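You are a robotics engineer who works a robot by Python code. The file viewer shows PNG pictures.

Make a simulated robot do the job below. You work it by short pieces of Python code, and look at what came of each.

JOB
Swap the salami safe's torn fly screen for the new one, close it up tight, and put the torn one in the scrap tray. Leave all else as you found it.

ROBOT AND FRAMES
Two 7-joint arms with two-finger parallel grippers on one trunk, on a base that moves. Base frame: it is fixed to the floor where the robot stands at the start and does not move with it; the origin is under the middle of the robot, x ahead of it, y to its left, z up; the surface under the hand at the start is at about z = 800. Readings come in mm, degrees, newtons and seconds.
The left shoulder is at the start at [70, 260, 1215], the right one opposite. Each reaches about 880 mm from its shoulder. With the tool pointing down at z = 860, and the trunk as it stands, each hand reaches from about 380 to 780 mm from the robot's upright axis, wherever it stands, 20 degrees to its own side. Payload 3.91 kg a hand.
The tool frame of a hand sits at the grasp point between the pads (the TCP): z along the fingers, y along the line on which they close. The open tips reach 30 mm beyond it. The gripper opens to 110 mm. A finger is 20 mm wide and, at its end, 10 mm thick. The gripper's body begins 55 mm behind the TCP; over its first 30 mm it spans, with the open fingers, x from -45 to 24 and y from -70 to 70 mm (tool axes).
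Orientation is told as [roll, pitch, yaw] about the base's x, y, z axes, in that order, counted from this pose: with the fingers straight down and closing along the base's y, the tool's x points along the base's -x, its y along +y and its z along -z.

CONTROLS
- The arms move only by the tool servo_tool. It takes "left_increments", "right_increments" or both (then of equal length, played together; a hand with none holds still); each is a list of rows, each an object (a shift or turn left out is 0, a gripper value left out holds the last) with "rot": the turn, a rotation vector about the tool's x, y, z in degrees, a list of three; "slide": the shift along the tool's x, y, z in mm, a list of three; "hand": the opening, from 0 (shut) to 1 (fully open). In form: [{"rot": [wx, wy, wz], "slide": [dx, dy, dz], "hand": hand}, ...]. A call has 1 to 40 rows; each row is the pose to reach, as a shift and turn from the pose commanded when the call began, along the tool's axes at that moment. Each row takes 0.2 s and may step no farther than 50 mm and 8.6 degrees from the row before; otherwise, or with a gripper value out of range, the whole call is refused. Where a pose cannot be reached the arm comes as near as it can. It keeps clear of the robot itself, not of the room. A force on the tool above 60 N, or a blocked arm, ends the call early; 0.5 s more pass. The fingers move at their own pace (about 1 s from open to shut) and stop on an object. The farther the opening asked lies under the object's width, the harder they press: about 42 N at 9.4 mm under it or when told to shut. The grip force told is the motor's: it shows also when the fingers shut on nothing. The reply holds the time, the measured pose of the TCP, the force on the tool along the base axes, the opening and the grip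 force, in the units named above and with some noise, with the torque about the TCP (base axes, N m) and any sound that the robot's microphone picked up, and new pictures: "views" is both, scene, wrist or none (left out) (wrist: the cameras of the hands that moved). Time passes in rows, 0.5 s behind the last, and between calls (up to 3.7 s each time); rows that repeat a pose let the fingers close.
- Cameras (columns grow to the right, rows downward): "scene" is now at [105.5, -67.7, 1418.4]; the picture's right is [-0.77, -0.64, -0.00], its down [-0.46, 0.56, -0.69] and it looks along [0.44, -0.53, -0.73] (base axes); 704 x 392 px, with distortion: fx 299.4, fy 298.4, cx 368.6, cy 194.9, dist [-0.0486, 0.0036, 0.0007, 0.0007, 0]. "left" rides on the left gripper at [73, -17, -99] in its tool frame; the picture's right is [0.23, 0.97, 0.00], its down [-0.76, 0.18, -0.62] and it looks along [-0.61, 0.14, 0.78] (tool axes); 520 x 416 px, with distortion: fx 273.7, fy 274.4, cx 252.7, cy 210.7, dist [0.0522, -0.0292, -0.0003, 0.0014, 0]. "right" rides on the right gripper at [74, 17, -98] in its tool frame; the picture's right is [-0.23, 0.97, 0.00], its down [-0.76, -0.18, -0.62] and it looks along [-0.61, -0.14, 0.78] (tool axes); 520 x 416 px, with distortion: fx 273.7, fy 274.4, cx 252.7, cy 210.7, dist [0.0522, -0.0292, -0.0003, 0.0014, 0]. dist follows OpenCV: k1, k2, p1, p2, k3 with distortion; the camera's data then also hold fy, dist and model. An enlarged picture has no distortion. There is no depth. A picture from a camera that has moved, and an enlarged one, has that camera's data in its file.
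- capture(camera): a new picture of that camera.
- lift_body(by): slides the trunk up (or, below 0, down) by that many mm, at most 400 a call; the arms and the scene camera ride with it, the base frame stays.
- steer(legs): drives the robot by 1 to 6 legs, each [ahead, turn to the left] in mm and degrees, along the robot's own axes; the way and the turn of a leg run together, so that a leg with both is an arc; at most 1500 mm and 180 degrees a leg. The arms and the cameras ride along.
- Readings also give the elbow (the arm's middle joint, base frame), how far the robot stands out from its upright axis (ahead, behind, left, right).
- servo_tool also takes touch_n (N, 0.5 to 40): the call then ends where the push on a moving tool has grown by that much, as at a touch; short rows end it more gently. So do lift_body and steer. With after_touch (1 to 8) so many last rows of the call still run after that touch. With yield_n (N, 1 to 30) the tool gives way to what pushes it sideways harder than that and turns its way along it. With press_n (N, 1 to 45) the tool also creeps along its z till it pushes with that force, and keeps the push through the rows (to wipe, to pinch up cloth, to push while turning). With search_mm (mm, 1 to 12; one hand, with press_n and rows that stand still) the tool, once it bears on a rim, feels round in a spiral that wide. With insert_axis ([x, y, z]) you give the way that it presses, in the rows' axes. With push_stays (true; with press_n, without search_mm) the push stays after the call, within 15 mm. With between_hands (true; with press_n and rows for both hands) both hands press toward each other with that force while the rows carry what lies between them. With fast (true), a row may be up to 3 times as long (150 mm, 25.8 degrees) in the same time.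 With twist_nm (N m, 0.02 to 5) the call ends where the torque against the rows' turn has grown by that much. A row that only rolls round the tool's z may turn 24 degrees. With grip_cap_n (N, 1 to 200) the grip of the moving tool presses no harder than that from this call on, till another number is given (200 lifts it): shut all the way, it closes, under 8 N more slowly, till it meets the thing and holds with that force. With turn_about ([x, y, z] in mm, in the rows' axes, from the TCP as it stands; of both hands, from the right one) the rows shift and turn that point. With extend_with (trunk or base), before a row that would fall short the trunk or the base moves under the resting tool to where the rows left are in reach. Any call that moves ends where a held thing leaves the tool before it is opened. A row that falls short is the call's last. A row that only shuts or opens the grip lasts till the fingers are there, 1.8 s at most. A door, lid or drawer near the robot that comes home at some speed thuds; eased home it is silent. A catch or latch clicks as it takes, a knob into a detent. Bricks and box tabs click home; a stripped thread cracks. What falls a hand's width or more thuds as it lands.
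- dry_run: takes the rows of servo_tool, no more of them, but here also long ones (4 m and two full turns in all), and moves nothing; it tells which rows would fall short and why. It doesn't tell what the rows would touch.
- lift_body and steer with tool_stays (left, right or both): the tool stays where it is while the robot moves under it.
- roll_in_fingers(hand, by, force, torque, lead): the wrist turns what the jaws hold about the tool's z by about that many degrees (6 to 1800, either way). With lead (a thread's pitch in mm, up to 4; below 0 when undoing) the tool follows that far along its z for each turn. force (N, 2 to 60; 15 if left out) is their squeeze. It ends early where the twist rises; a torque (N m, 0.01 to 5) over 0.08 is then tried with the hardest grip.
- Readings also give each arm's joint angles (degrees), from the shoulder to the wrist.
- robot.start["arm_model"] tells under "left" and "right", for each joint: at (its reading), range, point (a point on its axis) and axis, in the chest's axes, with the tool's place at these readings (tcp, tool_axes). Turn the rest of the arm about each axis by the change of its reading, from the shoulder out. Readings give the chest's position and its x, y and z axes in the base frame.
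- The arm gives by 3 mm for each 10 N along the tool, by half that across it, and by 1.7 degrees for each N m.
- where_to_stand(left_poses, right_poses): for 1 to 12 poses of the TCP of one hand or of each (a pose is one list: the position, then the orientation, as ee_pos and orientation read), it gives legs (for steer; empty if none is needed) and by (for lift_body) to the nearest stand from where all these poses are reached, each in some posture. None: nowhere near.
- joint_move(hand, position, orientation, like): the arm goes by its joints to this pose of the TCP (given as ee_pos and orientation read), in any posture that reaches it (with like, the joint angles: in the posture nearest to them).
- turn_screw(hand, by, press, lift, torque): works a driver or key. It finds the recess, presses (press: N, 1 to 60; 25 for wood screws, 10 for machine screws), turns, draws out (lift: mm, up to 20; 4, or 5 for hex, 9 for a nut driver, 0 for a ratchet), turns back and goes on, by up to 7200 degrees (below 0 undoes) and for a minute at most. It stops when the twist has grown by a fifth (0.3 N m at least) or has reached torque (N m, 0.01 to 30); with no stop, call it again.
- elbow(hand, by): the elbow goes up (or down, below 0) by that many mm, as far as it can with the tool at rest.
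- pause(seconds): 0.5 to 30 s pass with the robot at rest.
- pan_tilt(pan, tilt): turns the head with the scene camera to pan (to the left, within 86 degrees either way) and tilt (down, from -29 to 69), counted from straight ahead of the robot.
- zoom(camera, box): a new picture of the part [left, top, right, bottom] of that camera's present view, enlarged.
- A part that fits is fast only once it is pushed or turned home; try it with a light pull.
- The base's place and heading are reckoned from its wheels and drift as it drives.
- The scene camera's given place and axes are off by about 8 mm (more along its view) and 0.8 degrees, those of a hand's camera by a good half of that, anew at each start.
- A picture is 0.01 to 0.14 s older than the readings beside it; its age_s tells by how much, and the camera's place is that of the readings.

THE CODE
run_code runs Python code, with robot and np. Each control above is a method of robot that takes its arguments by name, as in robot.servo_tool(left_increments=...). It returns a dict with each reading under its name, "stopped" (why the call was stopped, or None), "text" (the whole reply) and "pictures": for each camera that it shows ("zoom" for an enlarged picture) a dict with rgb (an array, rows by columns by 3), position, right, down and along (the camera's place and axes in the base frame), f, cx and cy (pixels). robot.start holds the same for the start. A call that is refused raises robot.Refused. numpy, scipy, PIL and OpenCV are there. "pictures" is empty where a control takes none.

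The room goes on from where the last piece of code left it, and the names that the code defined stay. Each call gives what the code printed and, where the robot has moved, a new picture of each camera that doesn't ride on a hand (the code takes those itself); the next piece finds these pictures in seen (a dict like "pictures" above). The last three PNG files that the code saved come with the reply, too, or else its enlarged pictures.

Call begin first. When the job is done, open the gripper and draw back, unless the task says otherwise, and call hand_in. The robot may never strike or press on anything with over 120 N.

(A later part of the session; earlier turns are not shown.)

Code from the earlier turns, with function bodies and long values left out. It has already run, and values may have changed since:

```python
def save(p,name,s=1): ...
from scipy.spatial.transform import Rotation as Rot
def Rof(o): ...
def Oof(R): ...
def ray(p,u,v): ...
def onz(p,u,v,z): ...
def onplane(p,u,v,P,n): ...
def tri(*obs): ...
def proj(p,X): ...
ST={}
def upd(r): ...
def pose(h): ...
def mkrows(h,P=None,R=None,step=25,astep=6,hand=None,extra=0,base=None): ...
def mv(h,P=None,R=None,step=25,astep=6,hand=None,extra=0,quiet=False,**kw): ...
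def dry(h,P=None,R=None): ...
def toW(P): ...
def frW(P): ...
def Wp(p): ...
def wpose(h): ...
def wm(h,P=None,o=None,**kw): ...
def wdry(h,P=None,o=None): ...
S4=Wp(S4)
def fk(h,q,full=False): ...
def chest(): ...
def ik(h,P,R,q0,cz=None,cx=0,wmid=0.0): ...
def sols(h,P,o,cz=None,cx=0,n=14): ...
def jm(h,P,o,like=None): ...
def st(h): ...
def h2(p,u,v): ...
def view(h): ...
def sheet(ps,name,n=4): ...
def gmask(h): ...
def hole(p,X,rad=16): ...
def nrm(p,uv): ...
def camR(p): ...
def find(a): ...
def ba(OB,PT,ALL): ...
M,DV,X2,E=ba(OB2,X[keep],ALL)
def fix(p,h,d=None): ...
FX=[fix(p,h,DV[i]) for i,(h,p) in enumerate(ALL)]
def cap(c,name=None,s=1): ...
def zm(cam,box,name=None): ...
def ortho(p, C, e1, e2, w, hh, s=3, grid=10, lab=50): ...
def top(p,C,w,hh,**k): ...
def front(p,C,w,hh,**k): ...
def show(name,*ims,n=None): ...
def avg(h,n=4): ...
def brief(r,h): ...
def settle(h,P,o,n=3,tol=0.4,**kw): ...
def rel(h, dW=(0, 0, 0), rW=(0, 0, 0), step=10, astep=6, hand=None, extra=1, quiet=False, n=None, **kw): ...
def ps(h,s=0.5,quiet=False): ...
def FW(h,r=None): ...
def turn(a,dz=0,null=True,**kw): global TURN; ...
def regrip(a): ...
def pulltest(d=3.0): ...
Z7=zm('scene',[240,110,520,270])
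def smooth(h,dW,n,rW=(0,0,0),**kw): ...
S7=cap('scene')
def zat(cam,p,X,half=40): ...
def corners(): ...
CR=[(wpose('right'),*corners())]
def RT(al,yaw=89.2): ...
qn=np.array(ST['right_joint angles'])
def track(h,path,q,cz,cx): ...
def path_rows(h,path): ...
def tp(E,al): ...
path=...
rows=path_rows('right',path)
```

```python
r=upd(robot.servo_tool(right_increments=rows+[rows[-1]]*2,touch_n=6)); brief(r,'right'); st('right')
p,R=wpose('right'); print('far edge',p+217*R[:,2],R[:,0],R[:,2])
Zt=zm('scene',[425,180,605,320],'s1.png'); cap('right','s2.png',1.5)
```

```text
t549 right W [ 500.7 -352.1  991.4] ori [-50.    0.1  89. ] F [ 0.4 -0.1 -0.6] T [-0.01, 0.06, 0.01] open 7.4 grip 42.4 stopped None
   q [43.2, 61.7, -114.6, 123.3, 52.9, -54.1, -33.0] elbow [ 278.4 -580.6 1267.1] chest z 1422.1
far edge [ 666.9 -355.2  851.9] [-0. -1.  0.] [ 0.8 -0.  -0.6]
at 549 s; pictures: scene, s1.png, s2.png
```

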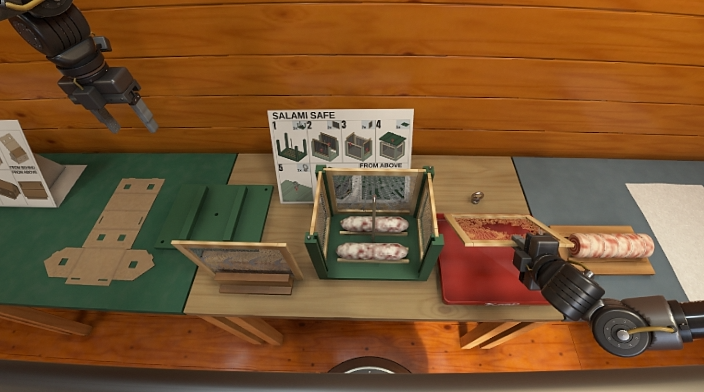

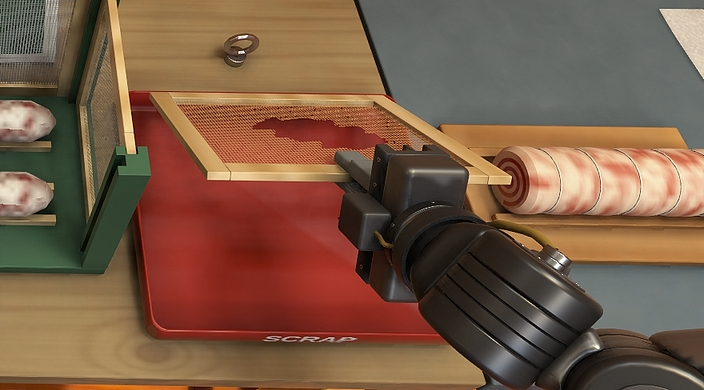

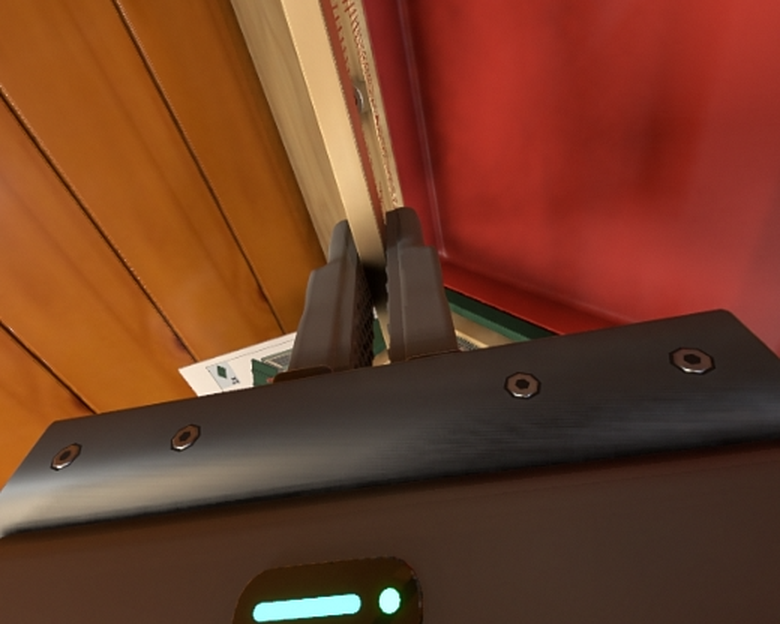

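```python
r=rel('right',(5,0,-30),step=4,extra=2,touch_n=2.5)
r=rel('right',(0,0,-22),step=1,extra=1,touch_n=2.0); ps('right',1.0)
p,R=wpose('right'); print('far edge',p+217*R[:,2])
Zt=zm('scene',[425,180,605,320],'s1.png')
```

```text
t551 right W [ 505.9 -352.7  960.5] ori [-49.8   0.   89.1] F [-0.1  0.2 -1.3] T [0.03, 0.11, -0.02] open 7.4 grip 42.3 stopped None
t555 right W [ 505.2 -352.1  947.1] ori [-50.3   0.2  89.2] F [-0.9  0.2 -0.9] T [-0.01, -0.06, -0.02] open 7.4 grip 41.8 stopped stopped in row 17 (right hand): the force on the tool changed by as much as was asked; the commanded pose now lies on the row's line, as far along as the tool got
t556 right W [ 505.  -352.2  947.6] ori [-50.    0.1  89.1] F [-0.1  0.   0.2] T [-0.02, -0.17, -0.02] open 7.4 grip 42.0 stopped None
far edge [ 671.2 -355.1  808.1]
at 556 s; pictures: scene, s1.png
```

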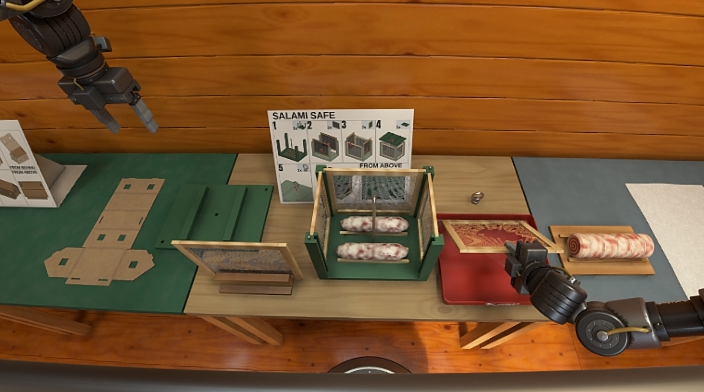

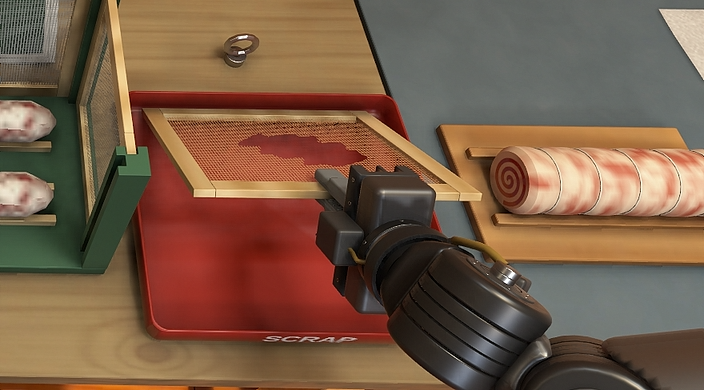

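```python
p,R=wpose('right'); Ef=p+217*R[:,2]
path=[tp(Ef,a) for a in np.linspace(40,28,9)[1:]]
rows=path_rows('right',path); r=upd(robot.servo_tool(right_increments=rows+[rows[-1]]*2,touch_n=5)); brief(r,'right'); st('right')
assert not r['stopped']
rows=[{'hand':float(x)} for x in np.linspace(0.1,0.8,12)]
r=upd(robot.servo_tool(right_increments=rows)); brief(r,'right')
Zt=zm('scene',[425,180,605,320],'s1.png'); cap('right','s2.png',1.5)
```

```text
t559 right W [ 481.8 -352.   909.1] ori [-62.1   0.1  89.1] F [0.2 0.2 0.4] T [-0.01, -0.27, 0.01] open 7.4 grip 42.0 stopped None
   q [25.2, 50.6, -110.6, 102.0, 72.6, -35.7, -39.5] elbow [ 250.8 -536.3 1181.1] chest z 1422.3
t564 right W [ 481.7 -352.   908.8] ori [-61.8   0.1  89.1] F [-0.2  0.1 -0.3] T [0.01, 0.02, -0.03] open 87.7 grip 0.5 stopped None
at 564 s; pictures: scene, s1.png, s2.png
```

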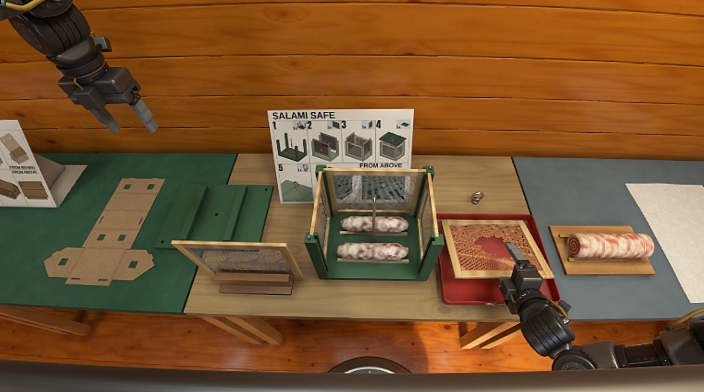

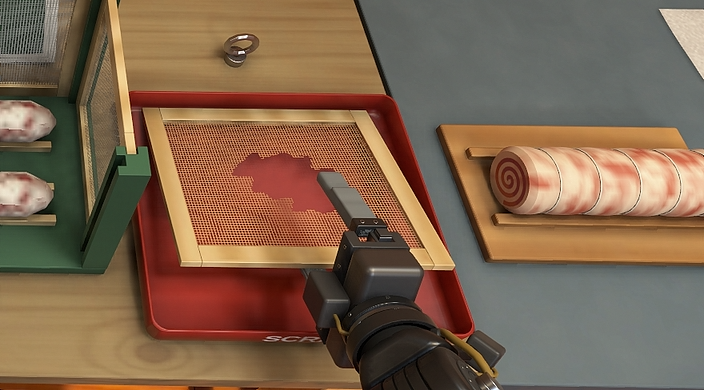

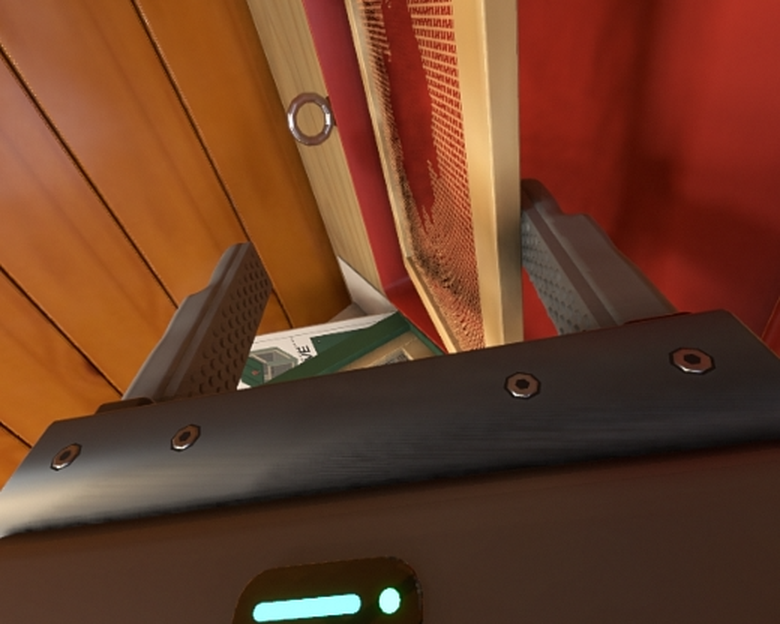

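```python
p,R=wpose('right'); ydn=R[:,1] if R[2,1]<0 else -R[:,1]
E0=np.array([670.,-355,804.5]); Q0=p+4*R[:,2]+44*ydn; b0=np.degrees(np.arcsin((Q0[2]-E0[2])/217)); print(Q0,b0)
def fp(be,al,s):
    R=RT(al); ydn=R[:,1] if R[2,1]<0 else -R[:,1]; Q=Q0+217*np.array([np.cos(np.radians(b0))-np.cos(np.radians(be)),0,np.sin(np.radians(be))-np.sin(np.radians(b0))])
    return (Q-s*R[:,2]-44*ydn,R)
path=[fp(b0+(6.5-b0)*t,28.2+(40-28.2)*t,4+6*t) for t in np.linspace(0,1,17)[1:]]
P,Rr=path[-1]; ydn=Rr[:,1] if Rr[2,1]<0 else -Rr[:,1]
print('tip',P+30*Rr[:,2]+54*ydn,'outer',P+2*Rr[:,2]+59*ydn,P-30*Rr[:,2]+59*ydn,'body',P-55*Rr[:,2]+70*ydn)
rows=path_rows('right',path); print(robot.dry_run(right_increments=rows)['text'])
r=upd(robot.servo_tool(right_increments=rows+[rows[-1]]*2,touch_n=3)); brief(r,'right'); st('right')
Zt=zm('scene',[425,180,605,320],'s1.png'); cap('right','s2.png',1.5)
```

```text
[ 464.4 -351.8  868.1] 17.05187178154331
tip [ 465.2 -351.9  808.5] outer [ 440.5 -351.6  822.7] [ 416.  -351.2  843.3] body [ 389.8 -350.9  850.9]
every row is in reach
t568 right W [ 475.1 -352.2  868.5] ori [-50.    0.2  89.1] F [ 0.   0.3 -0.5] T [-0.01, 0.02, 0.04] open 87.7 grip 0.0 stopped None
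   q [28.4, 51.9, -109.8, 100.9, 53.7, -42.8, -26.6] elbow [ 258.3 -541.7 1193. ] chest z 1422.3
at 568 s; pictures: scene, s1.png, s2.png
```

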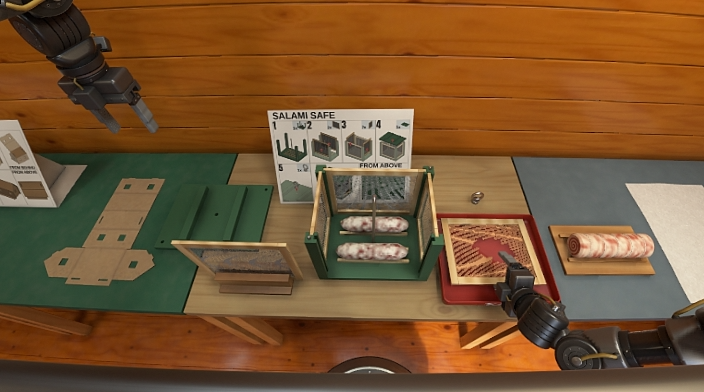

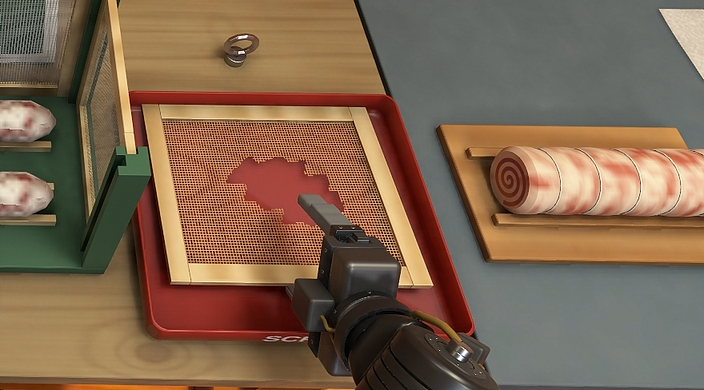

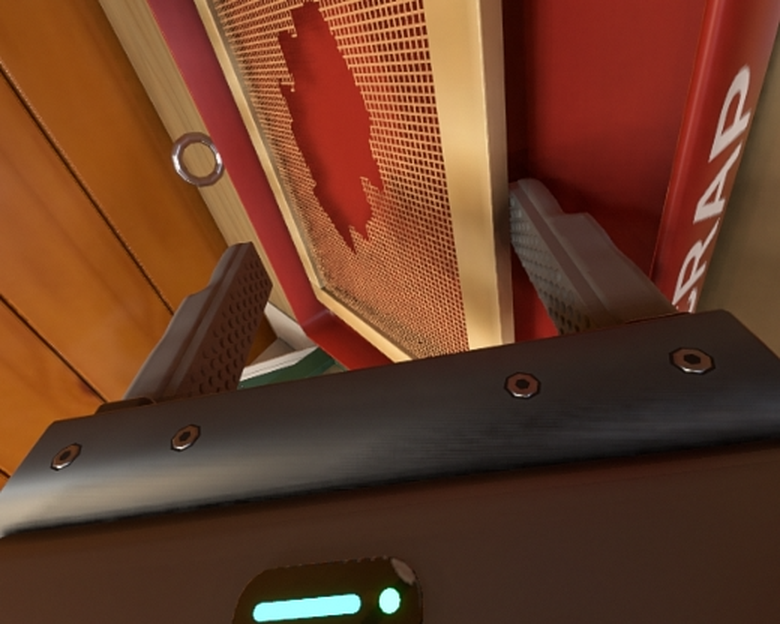

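```python
r=rel('right',(-10,0,0),step=2,extra=1,touch_n=3)
p,R=wpose('right'); r=rel('right',-22*R[:,2],step=3,extra=2,touch_n=3)
Zt=zm('scene',[425,180,605,320],'s1.png'); cap('right','s2.png',1.5)
```

```text
t570 right W [ 466.9 -353.5  868.6] ori [-50.    0.2  89.1] F [ 1.2 -0.   0.6] T [-0.02, 0.01, 0.04] open 87.7 grip 0.1 stopped stopped in row 6 (right hand): the force on the tool changed by as much as was asked; the commanded pose now lies on the row's line, as far along as the tool got
t572 right W [ 449.3 -352.9  883. ] ori [-50.    0.2  89.1] F [ 0.2 -0.   0.1] T [0.02, -0.02, -0.02] open 87.7 grip 0.1 stopped None
at 572 s; pictures: scene, s1.png, s2.png
```

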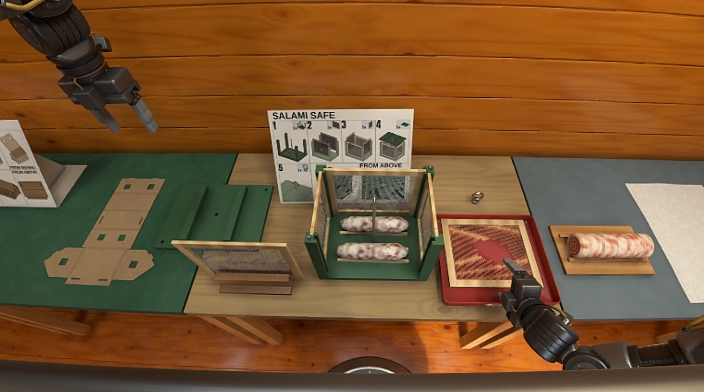

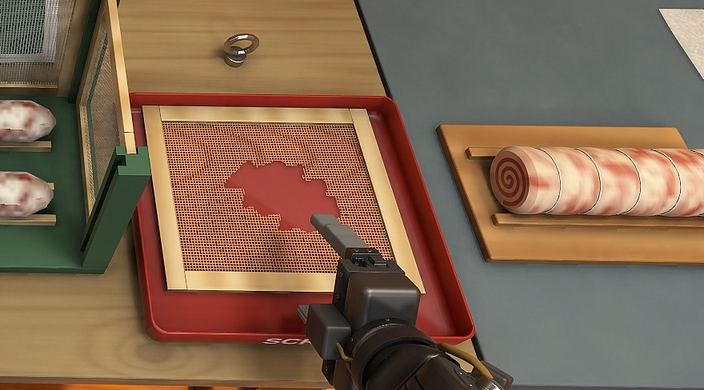

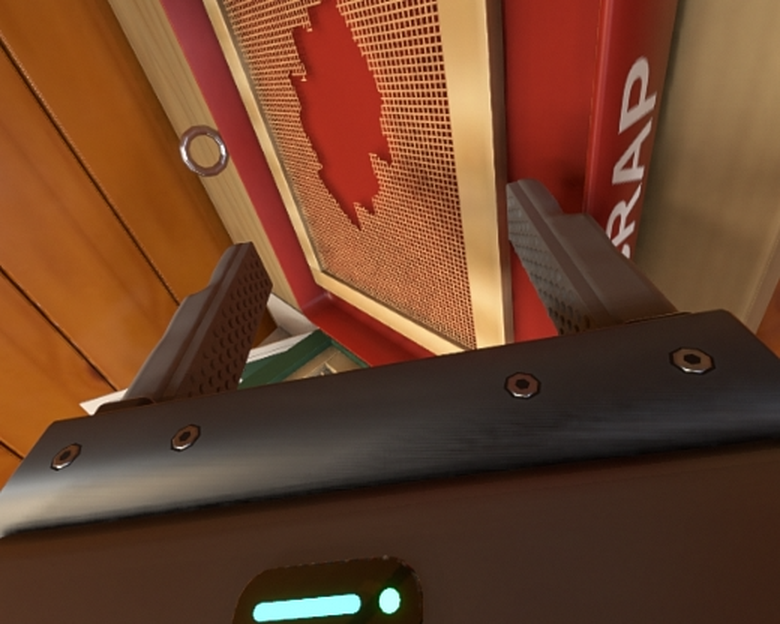

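```python
r=rel('right',(0,0,70),step=10,extra=1,touch_n=5)
r=wm('right',[540,-353,1150],RT(90),step=12,astep=3,extra=2); st('right')
r=upd(robot.lift_body(by=-40,tool_stays='both'))
r=wm('left',[495,420,1160],[0,0,-90],step=20,extra=2,hand=0.4); ps('left'); H1=cap('left'); H1z=zat('left',H1,[495,435,1025],55)
r=wm('left',[495,300,1160],[0,0,-90],step=20,extra=2); ps('left'); H2=cap('left')
r=wm('left',[495,190,1160],[0,0,-90],step=20,extra=2); ps('left'); H3=cap('left'); H3z=zat('left',H3,[495,178,1025],55); st('left')
show('s1.png',H1['rgb'],H2['rgb'],H3['rgb'],H1z['rgb'],H3z['rgb'],n=3)
```

```text
t575 right W [ 449.9 -352.2  954.1] ori [-50.    0.2  89.1] F [1.3 0.7 0.2] T [-0.01, -0.0, -0.02] open 87.7 grip 0.0 stopped None
t580 right W [ 538.9 -353.2 1149.2] ori [-0.3 -0.2 89.3] F [-0.4 -0.4  0.1] T [-0.0, 0.01, 0.02] open 87.7 grip 0.1 stopped None
   q [106.0, 50.6, -115.8, 116.1, -73.4, 3.1, 64.6] elbow [ 400.2 -533.4 1477.8] chest z 1420.2
t585 left W [ 495.3  418.6 1160.2] ori [ -0.1   0.2 -90. ] F [0.  0.1 0. ] T [0.01, -0.02, 0.03] open 44.1 grip 0.1 stopped None
t585 left W [ 495.4  418.5 1160.2] ori [ -0.1   0.2 -90. ] F [ 0.2  0.  -0.2] T [-0.03, 0.01, 0.01] open 44.1 grip 0.0 stopped None
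t587 left W [ 494.8  300.2 1160.5] ori [ -0.1  -0.2 -90. ] F [ 0.1 -0.4  0.2] T [-0.01, -0.02, 0.0] open 44.1 grip 0.1 stopped None
t588 left W [ 494.8  300.6 1160.4] ori [ -0.1  -0.2 -90. ] F [-0.5  0.2  0. ] T [0.0, -0.02, 0.0] open 44.1 grip 0.1 stopped None
t590 left W [ 494.5  190.  1159.2] ori [ -0.1  -0.2 -90. ] F [ 0.1 -0.1 -0.1] T [-0.03, -0.01, -0.01] open 44.1 grip 0.1 stopped None
t590 left W [ 494.4  189.5 1159.2] ori [ -0.1  -0.2 -90. ] F [-0.2  0.1 -0.2] T [-0.0, 0.01, -0.01] open 44.1 grip 0.1 stopped None
   q [114.0, 27.9, -114.4, 129.2, -66.9, 8.7, 98.4] elbow [ 472.1  411.5 1509.9] chest z 1382.5
at 590 s; pictures: scene, s1.png
```

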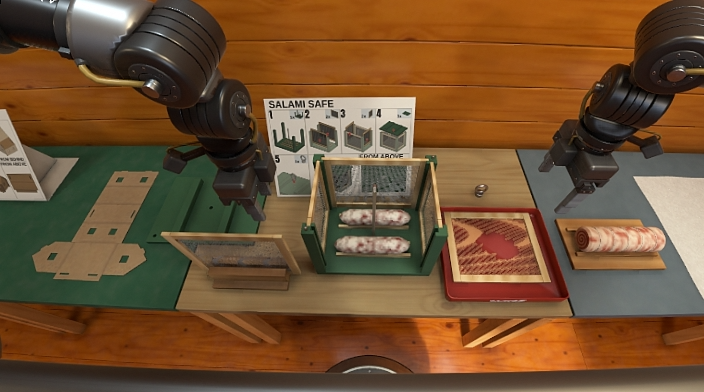

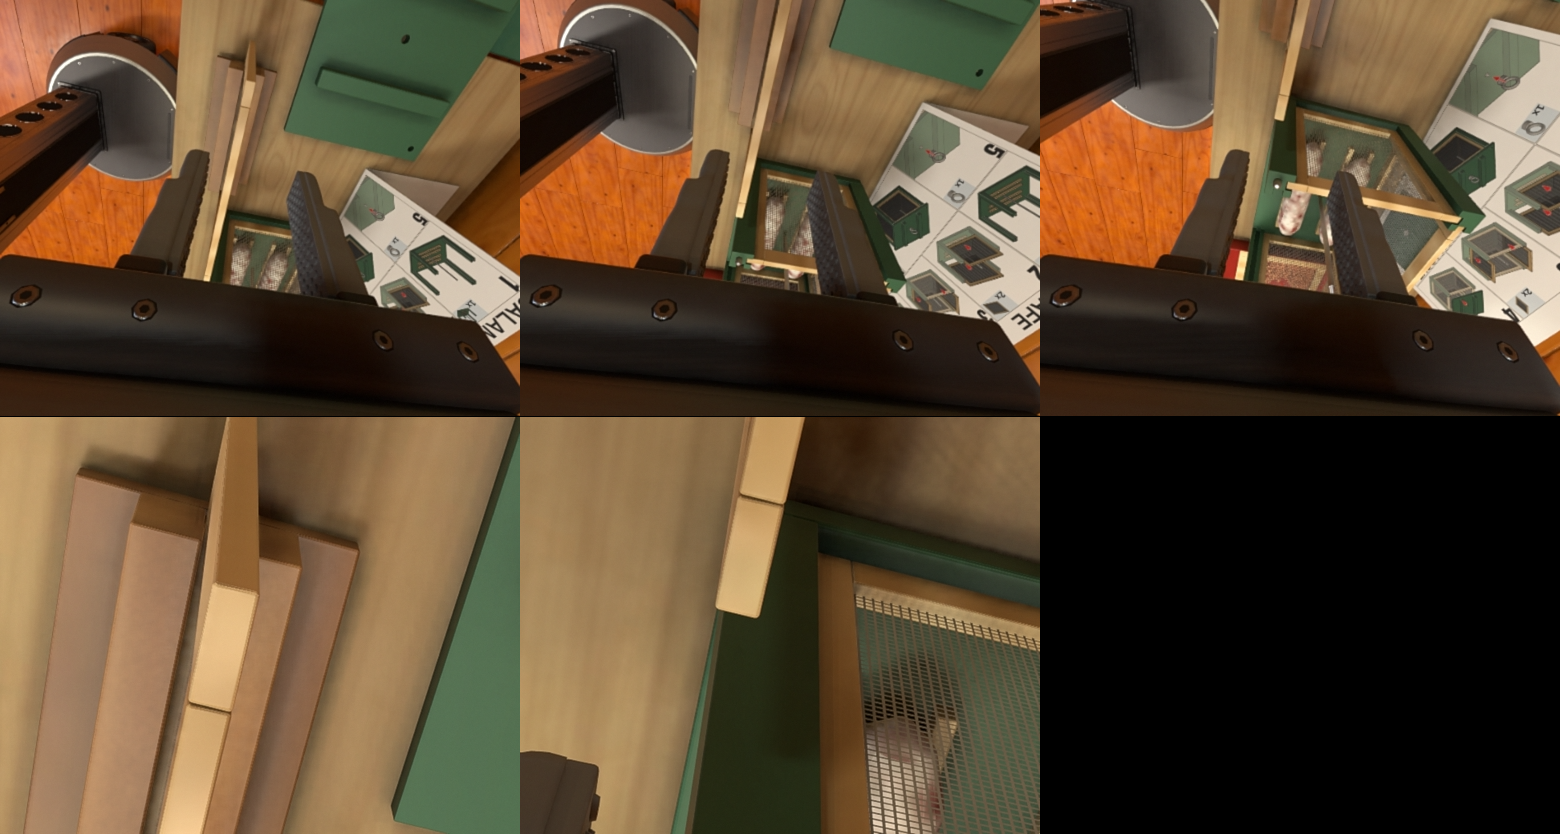

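```python
print('right end',tri((H3z,738-520,612-417),(H2,739.5-520,217)))
for z in(1024,1028): print(z,onz(H1z,236,587-417,z),onz(H3z,738-520,612-417,z))
print('left end bottom',onz(H1,251,40,808))
s=cap('scene'); Zn=zm('scene',[150,215,310,305])
show('s1.png',top(H1z,[492,430,1026],60,60,s=8,grid=5,lab=10),top(H3z,[492,180,1026],60,60,s=8,grid=5,lab=10),top(H1,[492,420,830],120,120,s=4,grid=5,lab=10))
save(Zn,'s2.png')
```

```text
right end (array([ 487.5,  179.3, 1026. ]), array([0.3, 0.3]))
1024 [ 490.3  439.2 1024. ] [ 487.2  178.5 1024. ]
1028 [ 490.1  440.2 1028. ] [ 487.1  180.  1028. ]
left end bottom [488.3 439.2 808. ]
at 590 s; pictures: s1.png, s2.png
```

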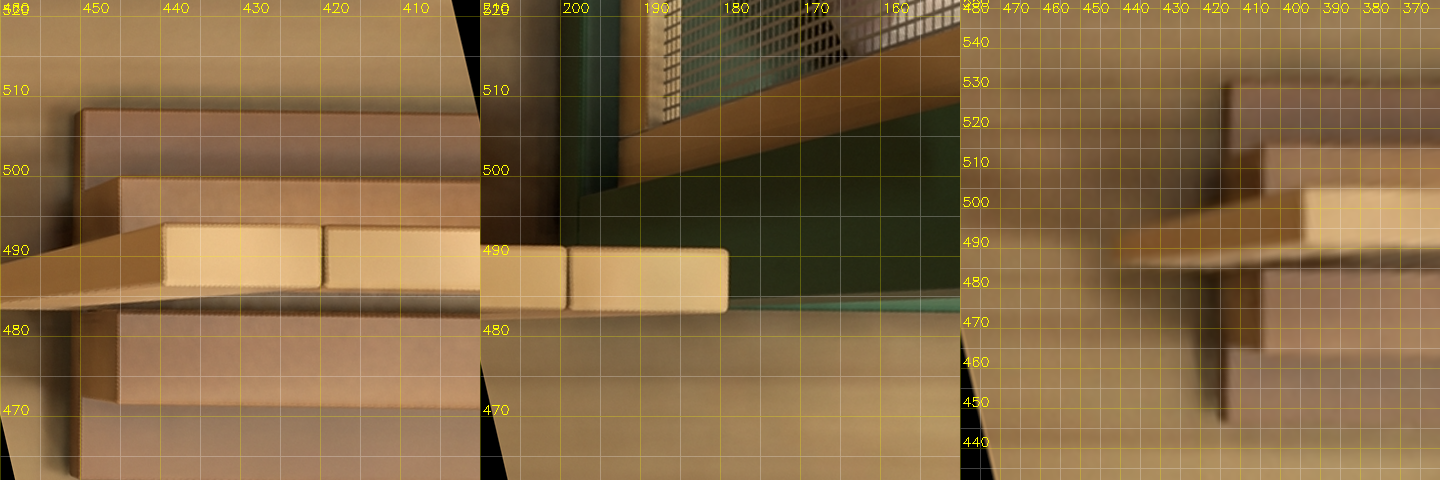

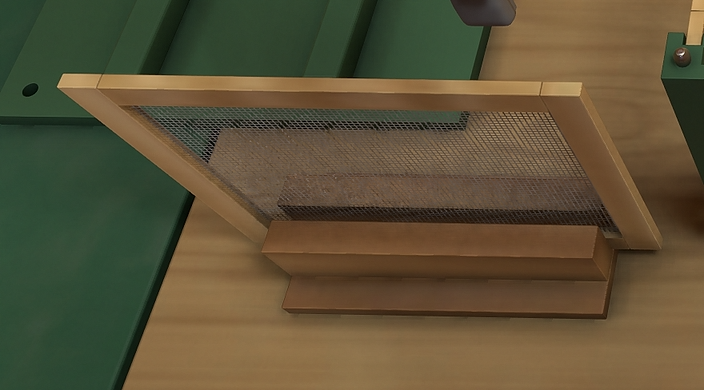

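```python
r=wm('left',[488.6,309.4,1090],[0,0,-90.7],step=15,extra=2,hand=0.3); ps('left')
r=wm('left',[488.6,309.4,1025],[0,0,-90.7],step=4,extra=2,touch_n=4); ps('left',1.0)
r=rel('left',hand=0.11,extra=2); r=rel('left',hand=0.0,extra=3); ps('left',1.0)
NEW0=wpose('left')
r=rel('left',(0,0,15),step=2,extra=2,touch_n=4)
r=rel('left',(0,0,45),step=4,extra=2,touch_n=4)
Zn=zm('scene',[130,190,310,305],'s1.png')
```

```text
t593 left W [ 488.5  310.6 1091.3] ori [  0.3   0.3 -90.5] F [-0.2  0.1 -0.3] T [0.02, 0.0, -0.01] open 33.0 grip 0.1 stopped None
t593 left W [ 488.5  310.9 1091.2] ori [  0.3   0.3 -90.5] F [-0.2  0.1  0.6] T [-0.02, 0.02, 0.04] open 33.0 grip 0.0 stopped None
t597 left W [ 489.9  308.2 1026. ] ori [ -0.2  -0.2 -90.9] F [ 0.  -0.3  0.1] T [0.03, 0.01, 0.01] open 33.0 grip 0.1 stopped None
t598 left W [ 490.1  308.2 1026.2] ori [ -0.2  -0.2 -90.9] F [ 0.2 -0.   0.1] T [-0.01, -0.03, 0.0] open 33.0 grip 0.1 stopped None
t600 left W [ 490.2  308.2 1026.1] ori [ -0.2  -0.2 -90.9] F [ 0.1  0.2 -0.1] T [0.03, 0.01, 0.01] open 11.9 grip 0.1 stopped None
t601 left W [ 490.3  308.1 1026. ] ori [ -0.2  -0.2 -90.9] F [-0.1  0.2  0.2] T [0.02, 0.02, -0.02] open 7.5 grip 42.0 stopped None
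t602 left W [ 490.3  308.1 1026. ] ori [ -0.2  -0.2 -90.9] F [-0.1  0.1  0.3] T [-0.03, 0.04, -0.02] open 7.5 grip 41.6 stopped None
t604 left W [ 489.3  307.9 1038.2] ori [ -0.2  -0.2 -90.9] F [-0.1  0.  -0.6] T [-0.0, -0.05, -0.01] open 7.5 grip 42.4 stopped None
t607 left W [ 490.5  308.2 1085.2] ori [ -0.2  -0.2 -90.9] F [ 0.1 -0.5 -0.8] T [0.01, 0.0, 0.0] open 7.5 grip 42.0 stopped None
at 607 s; pictures: scene, s1.png
```

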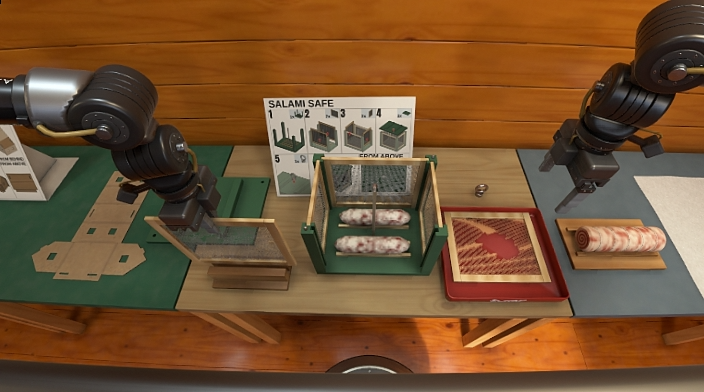

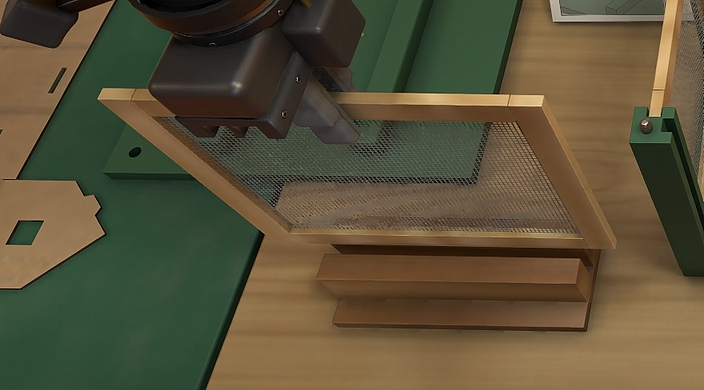

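```python
r=smooth('left',(0,0,210),18); r=smooth('left',(7,-321.5,0),24); st('left')
r=wm('left',[497.2,-13.3,1268],[-0.2,-0.2,-91.0],step=3,extra=2,touch_n=3); ps('left',1.0)
Rv=Rot.from_euler('x',35,degrees=True).as_matrix()@Rof([0,0,90])
r=wm('right',[512,-290,1110],Rv,step=12,astep=3,extra=2,hand=1.0); st('right'); ps('right')
K1=cap('right'); K1z=zat('right',K1,[495,-143,1045],45)
KL=cap('left'); 
c=corners()
show('s1.png',K1['rgb'],K1z['rgb'],KL['rgb'])
show('s2.png',c[0]['rgb'],c[1]['rgb'],CR[1][1]['rgb'],CR[1][2]['rgb'],n=2)
```

```text
t611 left W [ 489.1  307.6 1294.9] ori [ -0.2  -0.2 -90.9] F [ 0.1  0.1 -1. ] T [0.0, -0.01, 0.0] open 7.5 grip 41.9 stopped None
t617 left W [ 496.8  -12.6 1294.1] ori [ -0.2  -0.2 -90.9] F [-0.2 -0.7 -1. ] T [-0.0, 0.01, 0.03] open 7.5 grip 42.0 stopped None
   q [130.7, -0.6, -106.6, 106.1, -61.1, 34.4, 108.7] elbow [ 439.7  226.1 1619.9] chest z 1383.2
t619 left W [ 496.1  -13.5 1267.9] ori [ -0.2  -0.2 -90.9] F [ 0.4 -0.2 -1.1] T [0.0, -0.01, -0.02] open 7.5 grip 41.8 stopped None
t620 left W [ 496.5  -13.8 1267.6] ori [ -0.2  -0.2 -90.9] F [ 0.2  0.  -1.1] T [0.03, 0.01, 0.0] open 7.5 grip 42.0 stopped None
t624 right W [ 513.1 -289.4 1109.3] ori [  0.3 -34.9  89.5] F [-0.  -0.1 -0.2] T [0.0, -0.03, 0.01] open 109.5 grip 0.0 stopped None
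   q [96.8, 64.7, -111.0, 118.3, -47.3, 16.6, 56.0] elbow [ 337.3 -590.8 1395.5] chest z 1383.7
t624 right W [ 513.1 -289.3 1109.3] ori [  0.3 -34.9  89.5] F [-0.1  0.4 -0.1] T [-0.03, 0.05, 0.01] open 109.5 grip 0.0 stopped None
at 624 s; pictures: scene, s1.png, s2.png
```

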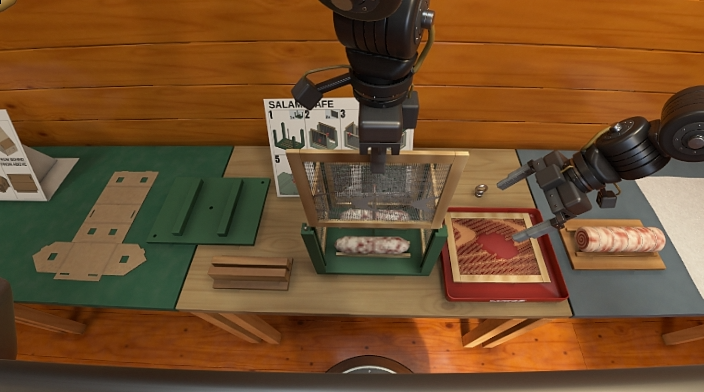

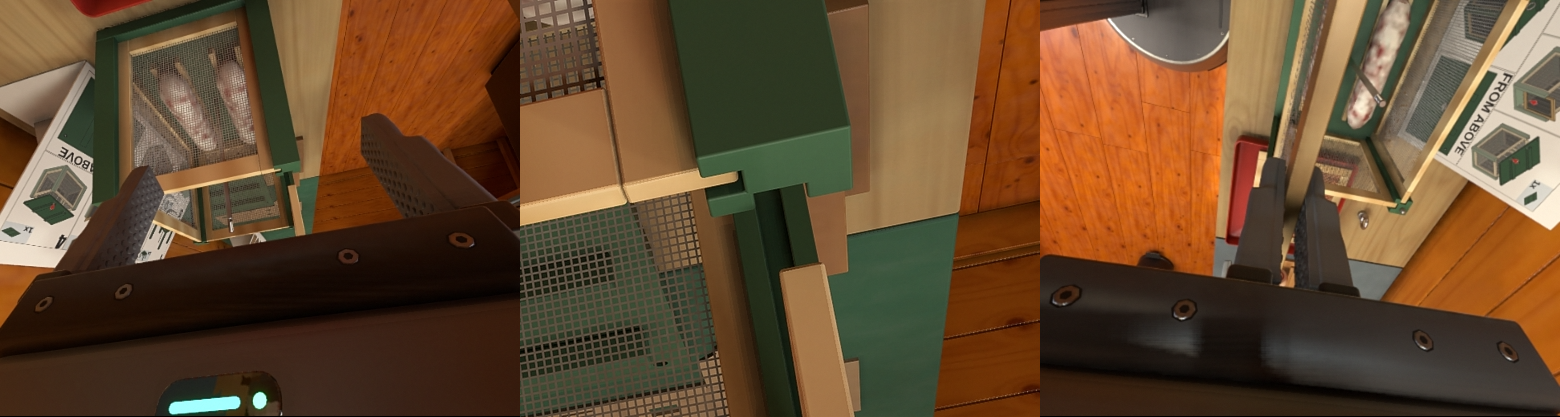

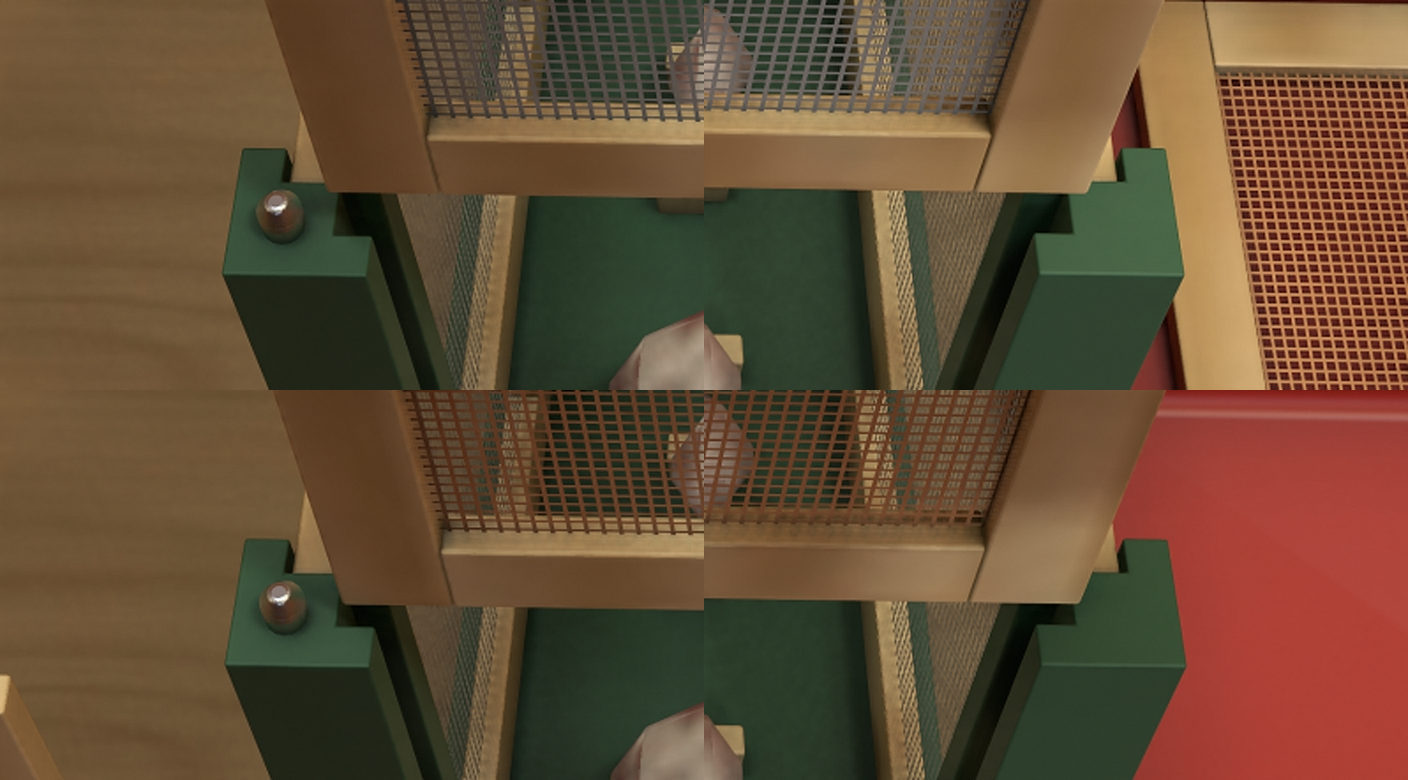

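```python
def side(p,C,w,hh,**k): return ortho(p,C,[1,0,0],[0,0,-1],w,hh,**k)
def align(name='s1.png'):
    K=cap('right'); Kz=zat('right',K,[495,-143,1050],43); c=corners()
    show(name,side(Kz,[495,-143,1050],50,50,s=10,grid=2,lab=10),front(c[0],[495,115,1048],50,50,s=10,grid=2,lab=10),front(c[1],[491,-140,1048],50,50,s=10,grid=2,lab=10)); return Kz,c
_=align()
```

```text
at 624 s; pictures: s1.png
```

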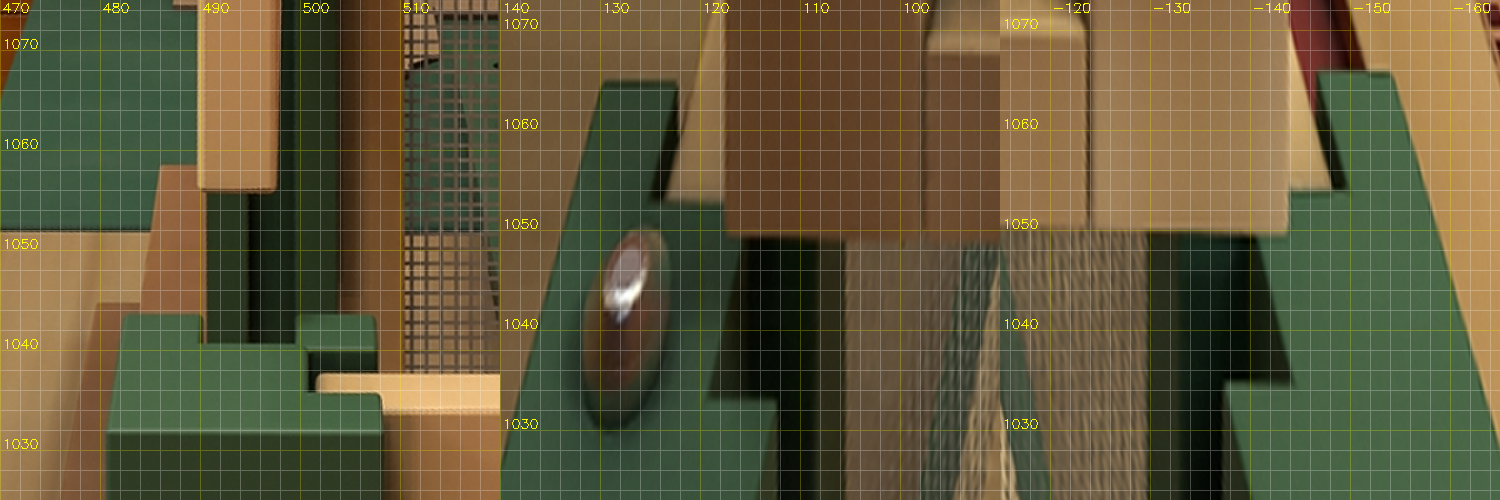

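```python
r=rel('left',(0.9,-0.3,-12),step=1.5,extra=3,touch_n=2.5); ps('left',1.0)
_=align()
```

```text
t627 left W [ 496.4  -13.9 1256. ] ori [ -0.2  -0.2 -90.9] F [ 0.2  0.2 -0.4] T [0.03, -0.02, -0.01] open 7.5 grip 41.7 stopped None
t628 left W [ 496.5  -13.9 1256. ] ori [ -0.2  -0.2 -90.9] F [-0.2  0.1 -0.7] T [0.01, 0.0, -0.04] open 7.5 grip 42.2 stopped None
at 628 s; pictures: scene, s1.png
```

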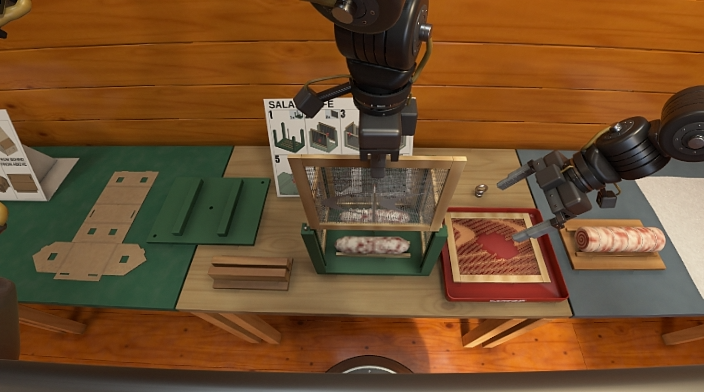

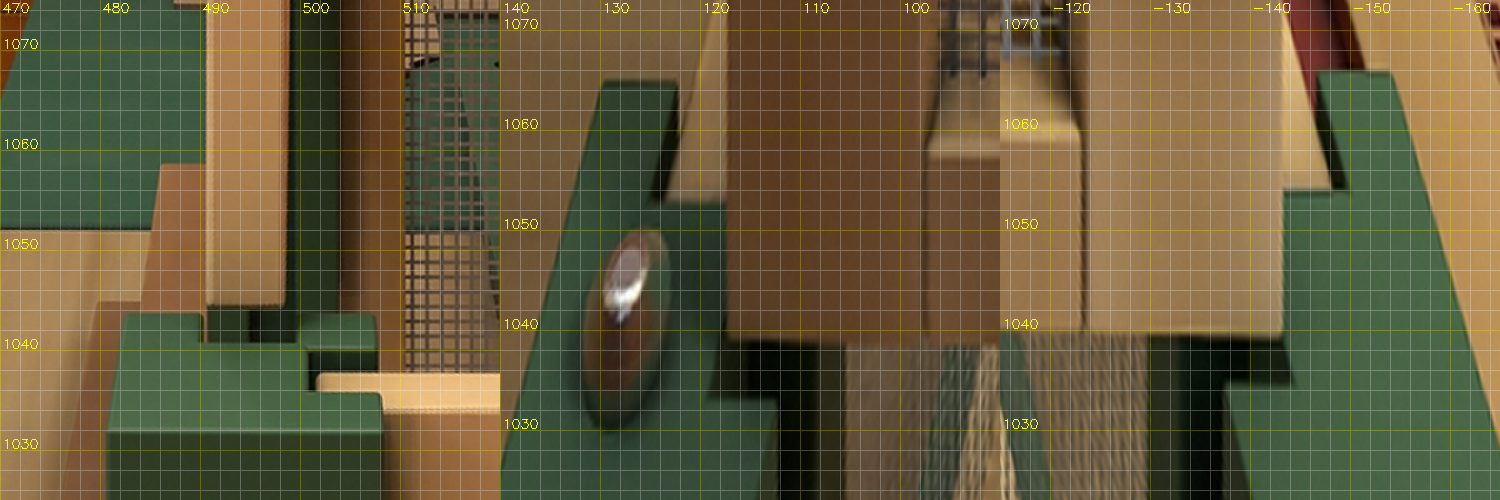

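```python
r=rel('left',(0.1,0,-14),step=1,extra=3,touch_n=2.5); ps('left',1.0)
_=align()
```

```text
t631 left W [ 498.3  -13.9 1241.1] ori [ -0.2  -0.2 -90.9] F [ 0.3  0.1 -0.8] T [0.02, 0.03, 0.03] open 7.5 grip 41.9 stopped None
t632 left W [ 498.3  -14.  1241.1] ori [ -0.2  -0.2 -90.9] F [-0.4  0.1 -0.6] T [0.0, -0.01, 0.02] open 7.5 grip 42.2 stopped None
at 632 s; pictures: scene, s1.png
```

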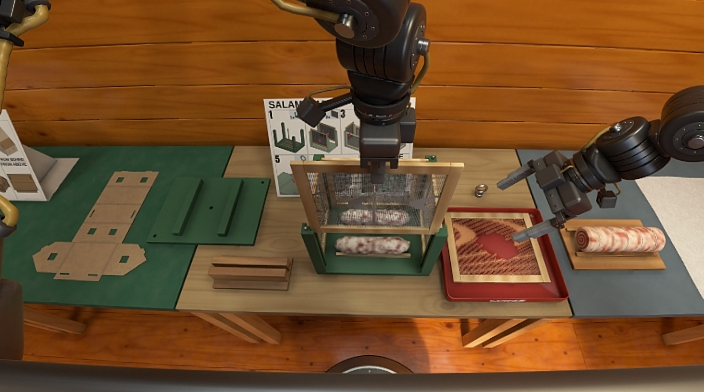

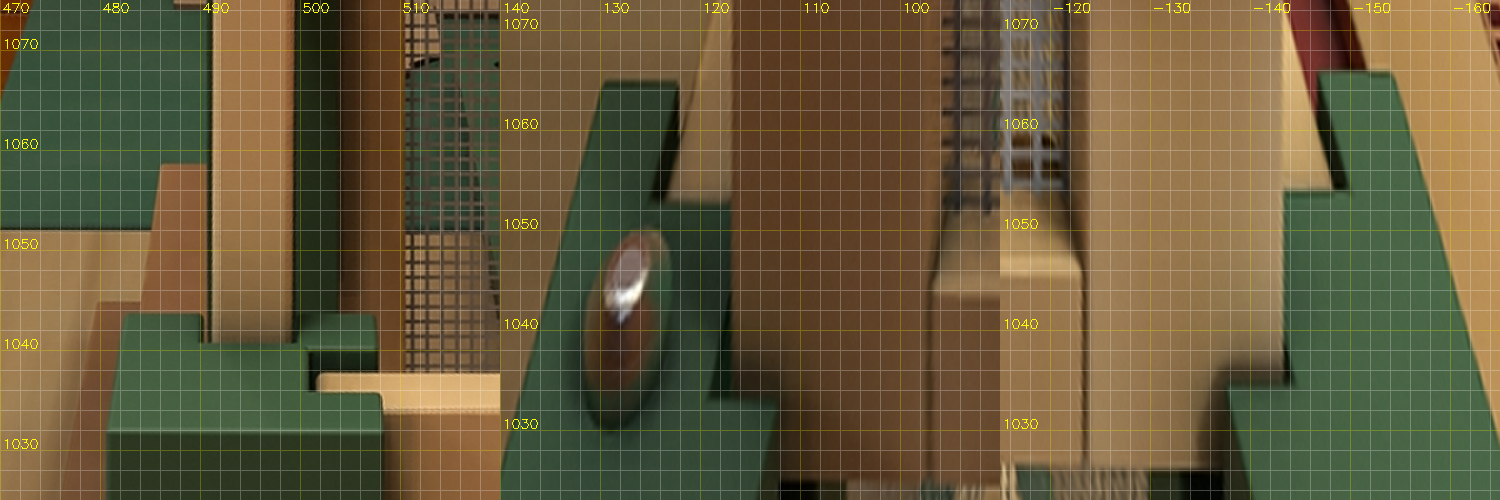

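```python
for dz in(30,40,40,40,35):
    F=FW('left'); d=np.clip(F*[.15,.15,0],-1,1)*(np.abs(F)>0.8); d[2]=-dz
    r=rel('left',d,step=4,extra=2,touch_n=4)
    if r['stopped']: break
else:
    r=rel('left',(0,0,-24),step=1,extra=2,touch_n=3.5); ps('left',1.0)
_=align(); Zs=zm('scene',[290,200,460,295],'s2.png')
```

```text
t635 left W [ 498.1  -14.6 1212.7] ori [ -0.2  -0.1 -90.9] F [-0.2  0.4 -0.8] T [0.01, 0.03, 0.02] open 7.5 grip 41.7 stopped None
t637 left W [ 499.1  -14.5 1173. ] ori [ -0.3  -0.2 -90.9] F [-0.1 -0.3 -0.8] T [0.01, 0.04, 0.0] open 7.5 grip 41.9 stopped None
t640 left W [ 497.5  -14.1 1132. ] ori [ -0.1  -0.1 -90.9] F [-0.5  0.  -1. ] T [-0.01, 0.02, -0.01] open 7.5 grip 41.6 stopped None
t643 left W [ 496.8  -14.8 1091.5] ori [ -0.3  -0.2 -90.9] F [-2.4  0.4  0.3] T [0.04, 0.05, 0.05] open 7.5 grip 42.3 stopped stopped in row 12 (left hand): the force on the tool changed by as much as was asked; the commanded pose now lies on the row's line, as far along as the tool got
at 643 s; pictures: scene, s1.png, s2.png
```

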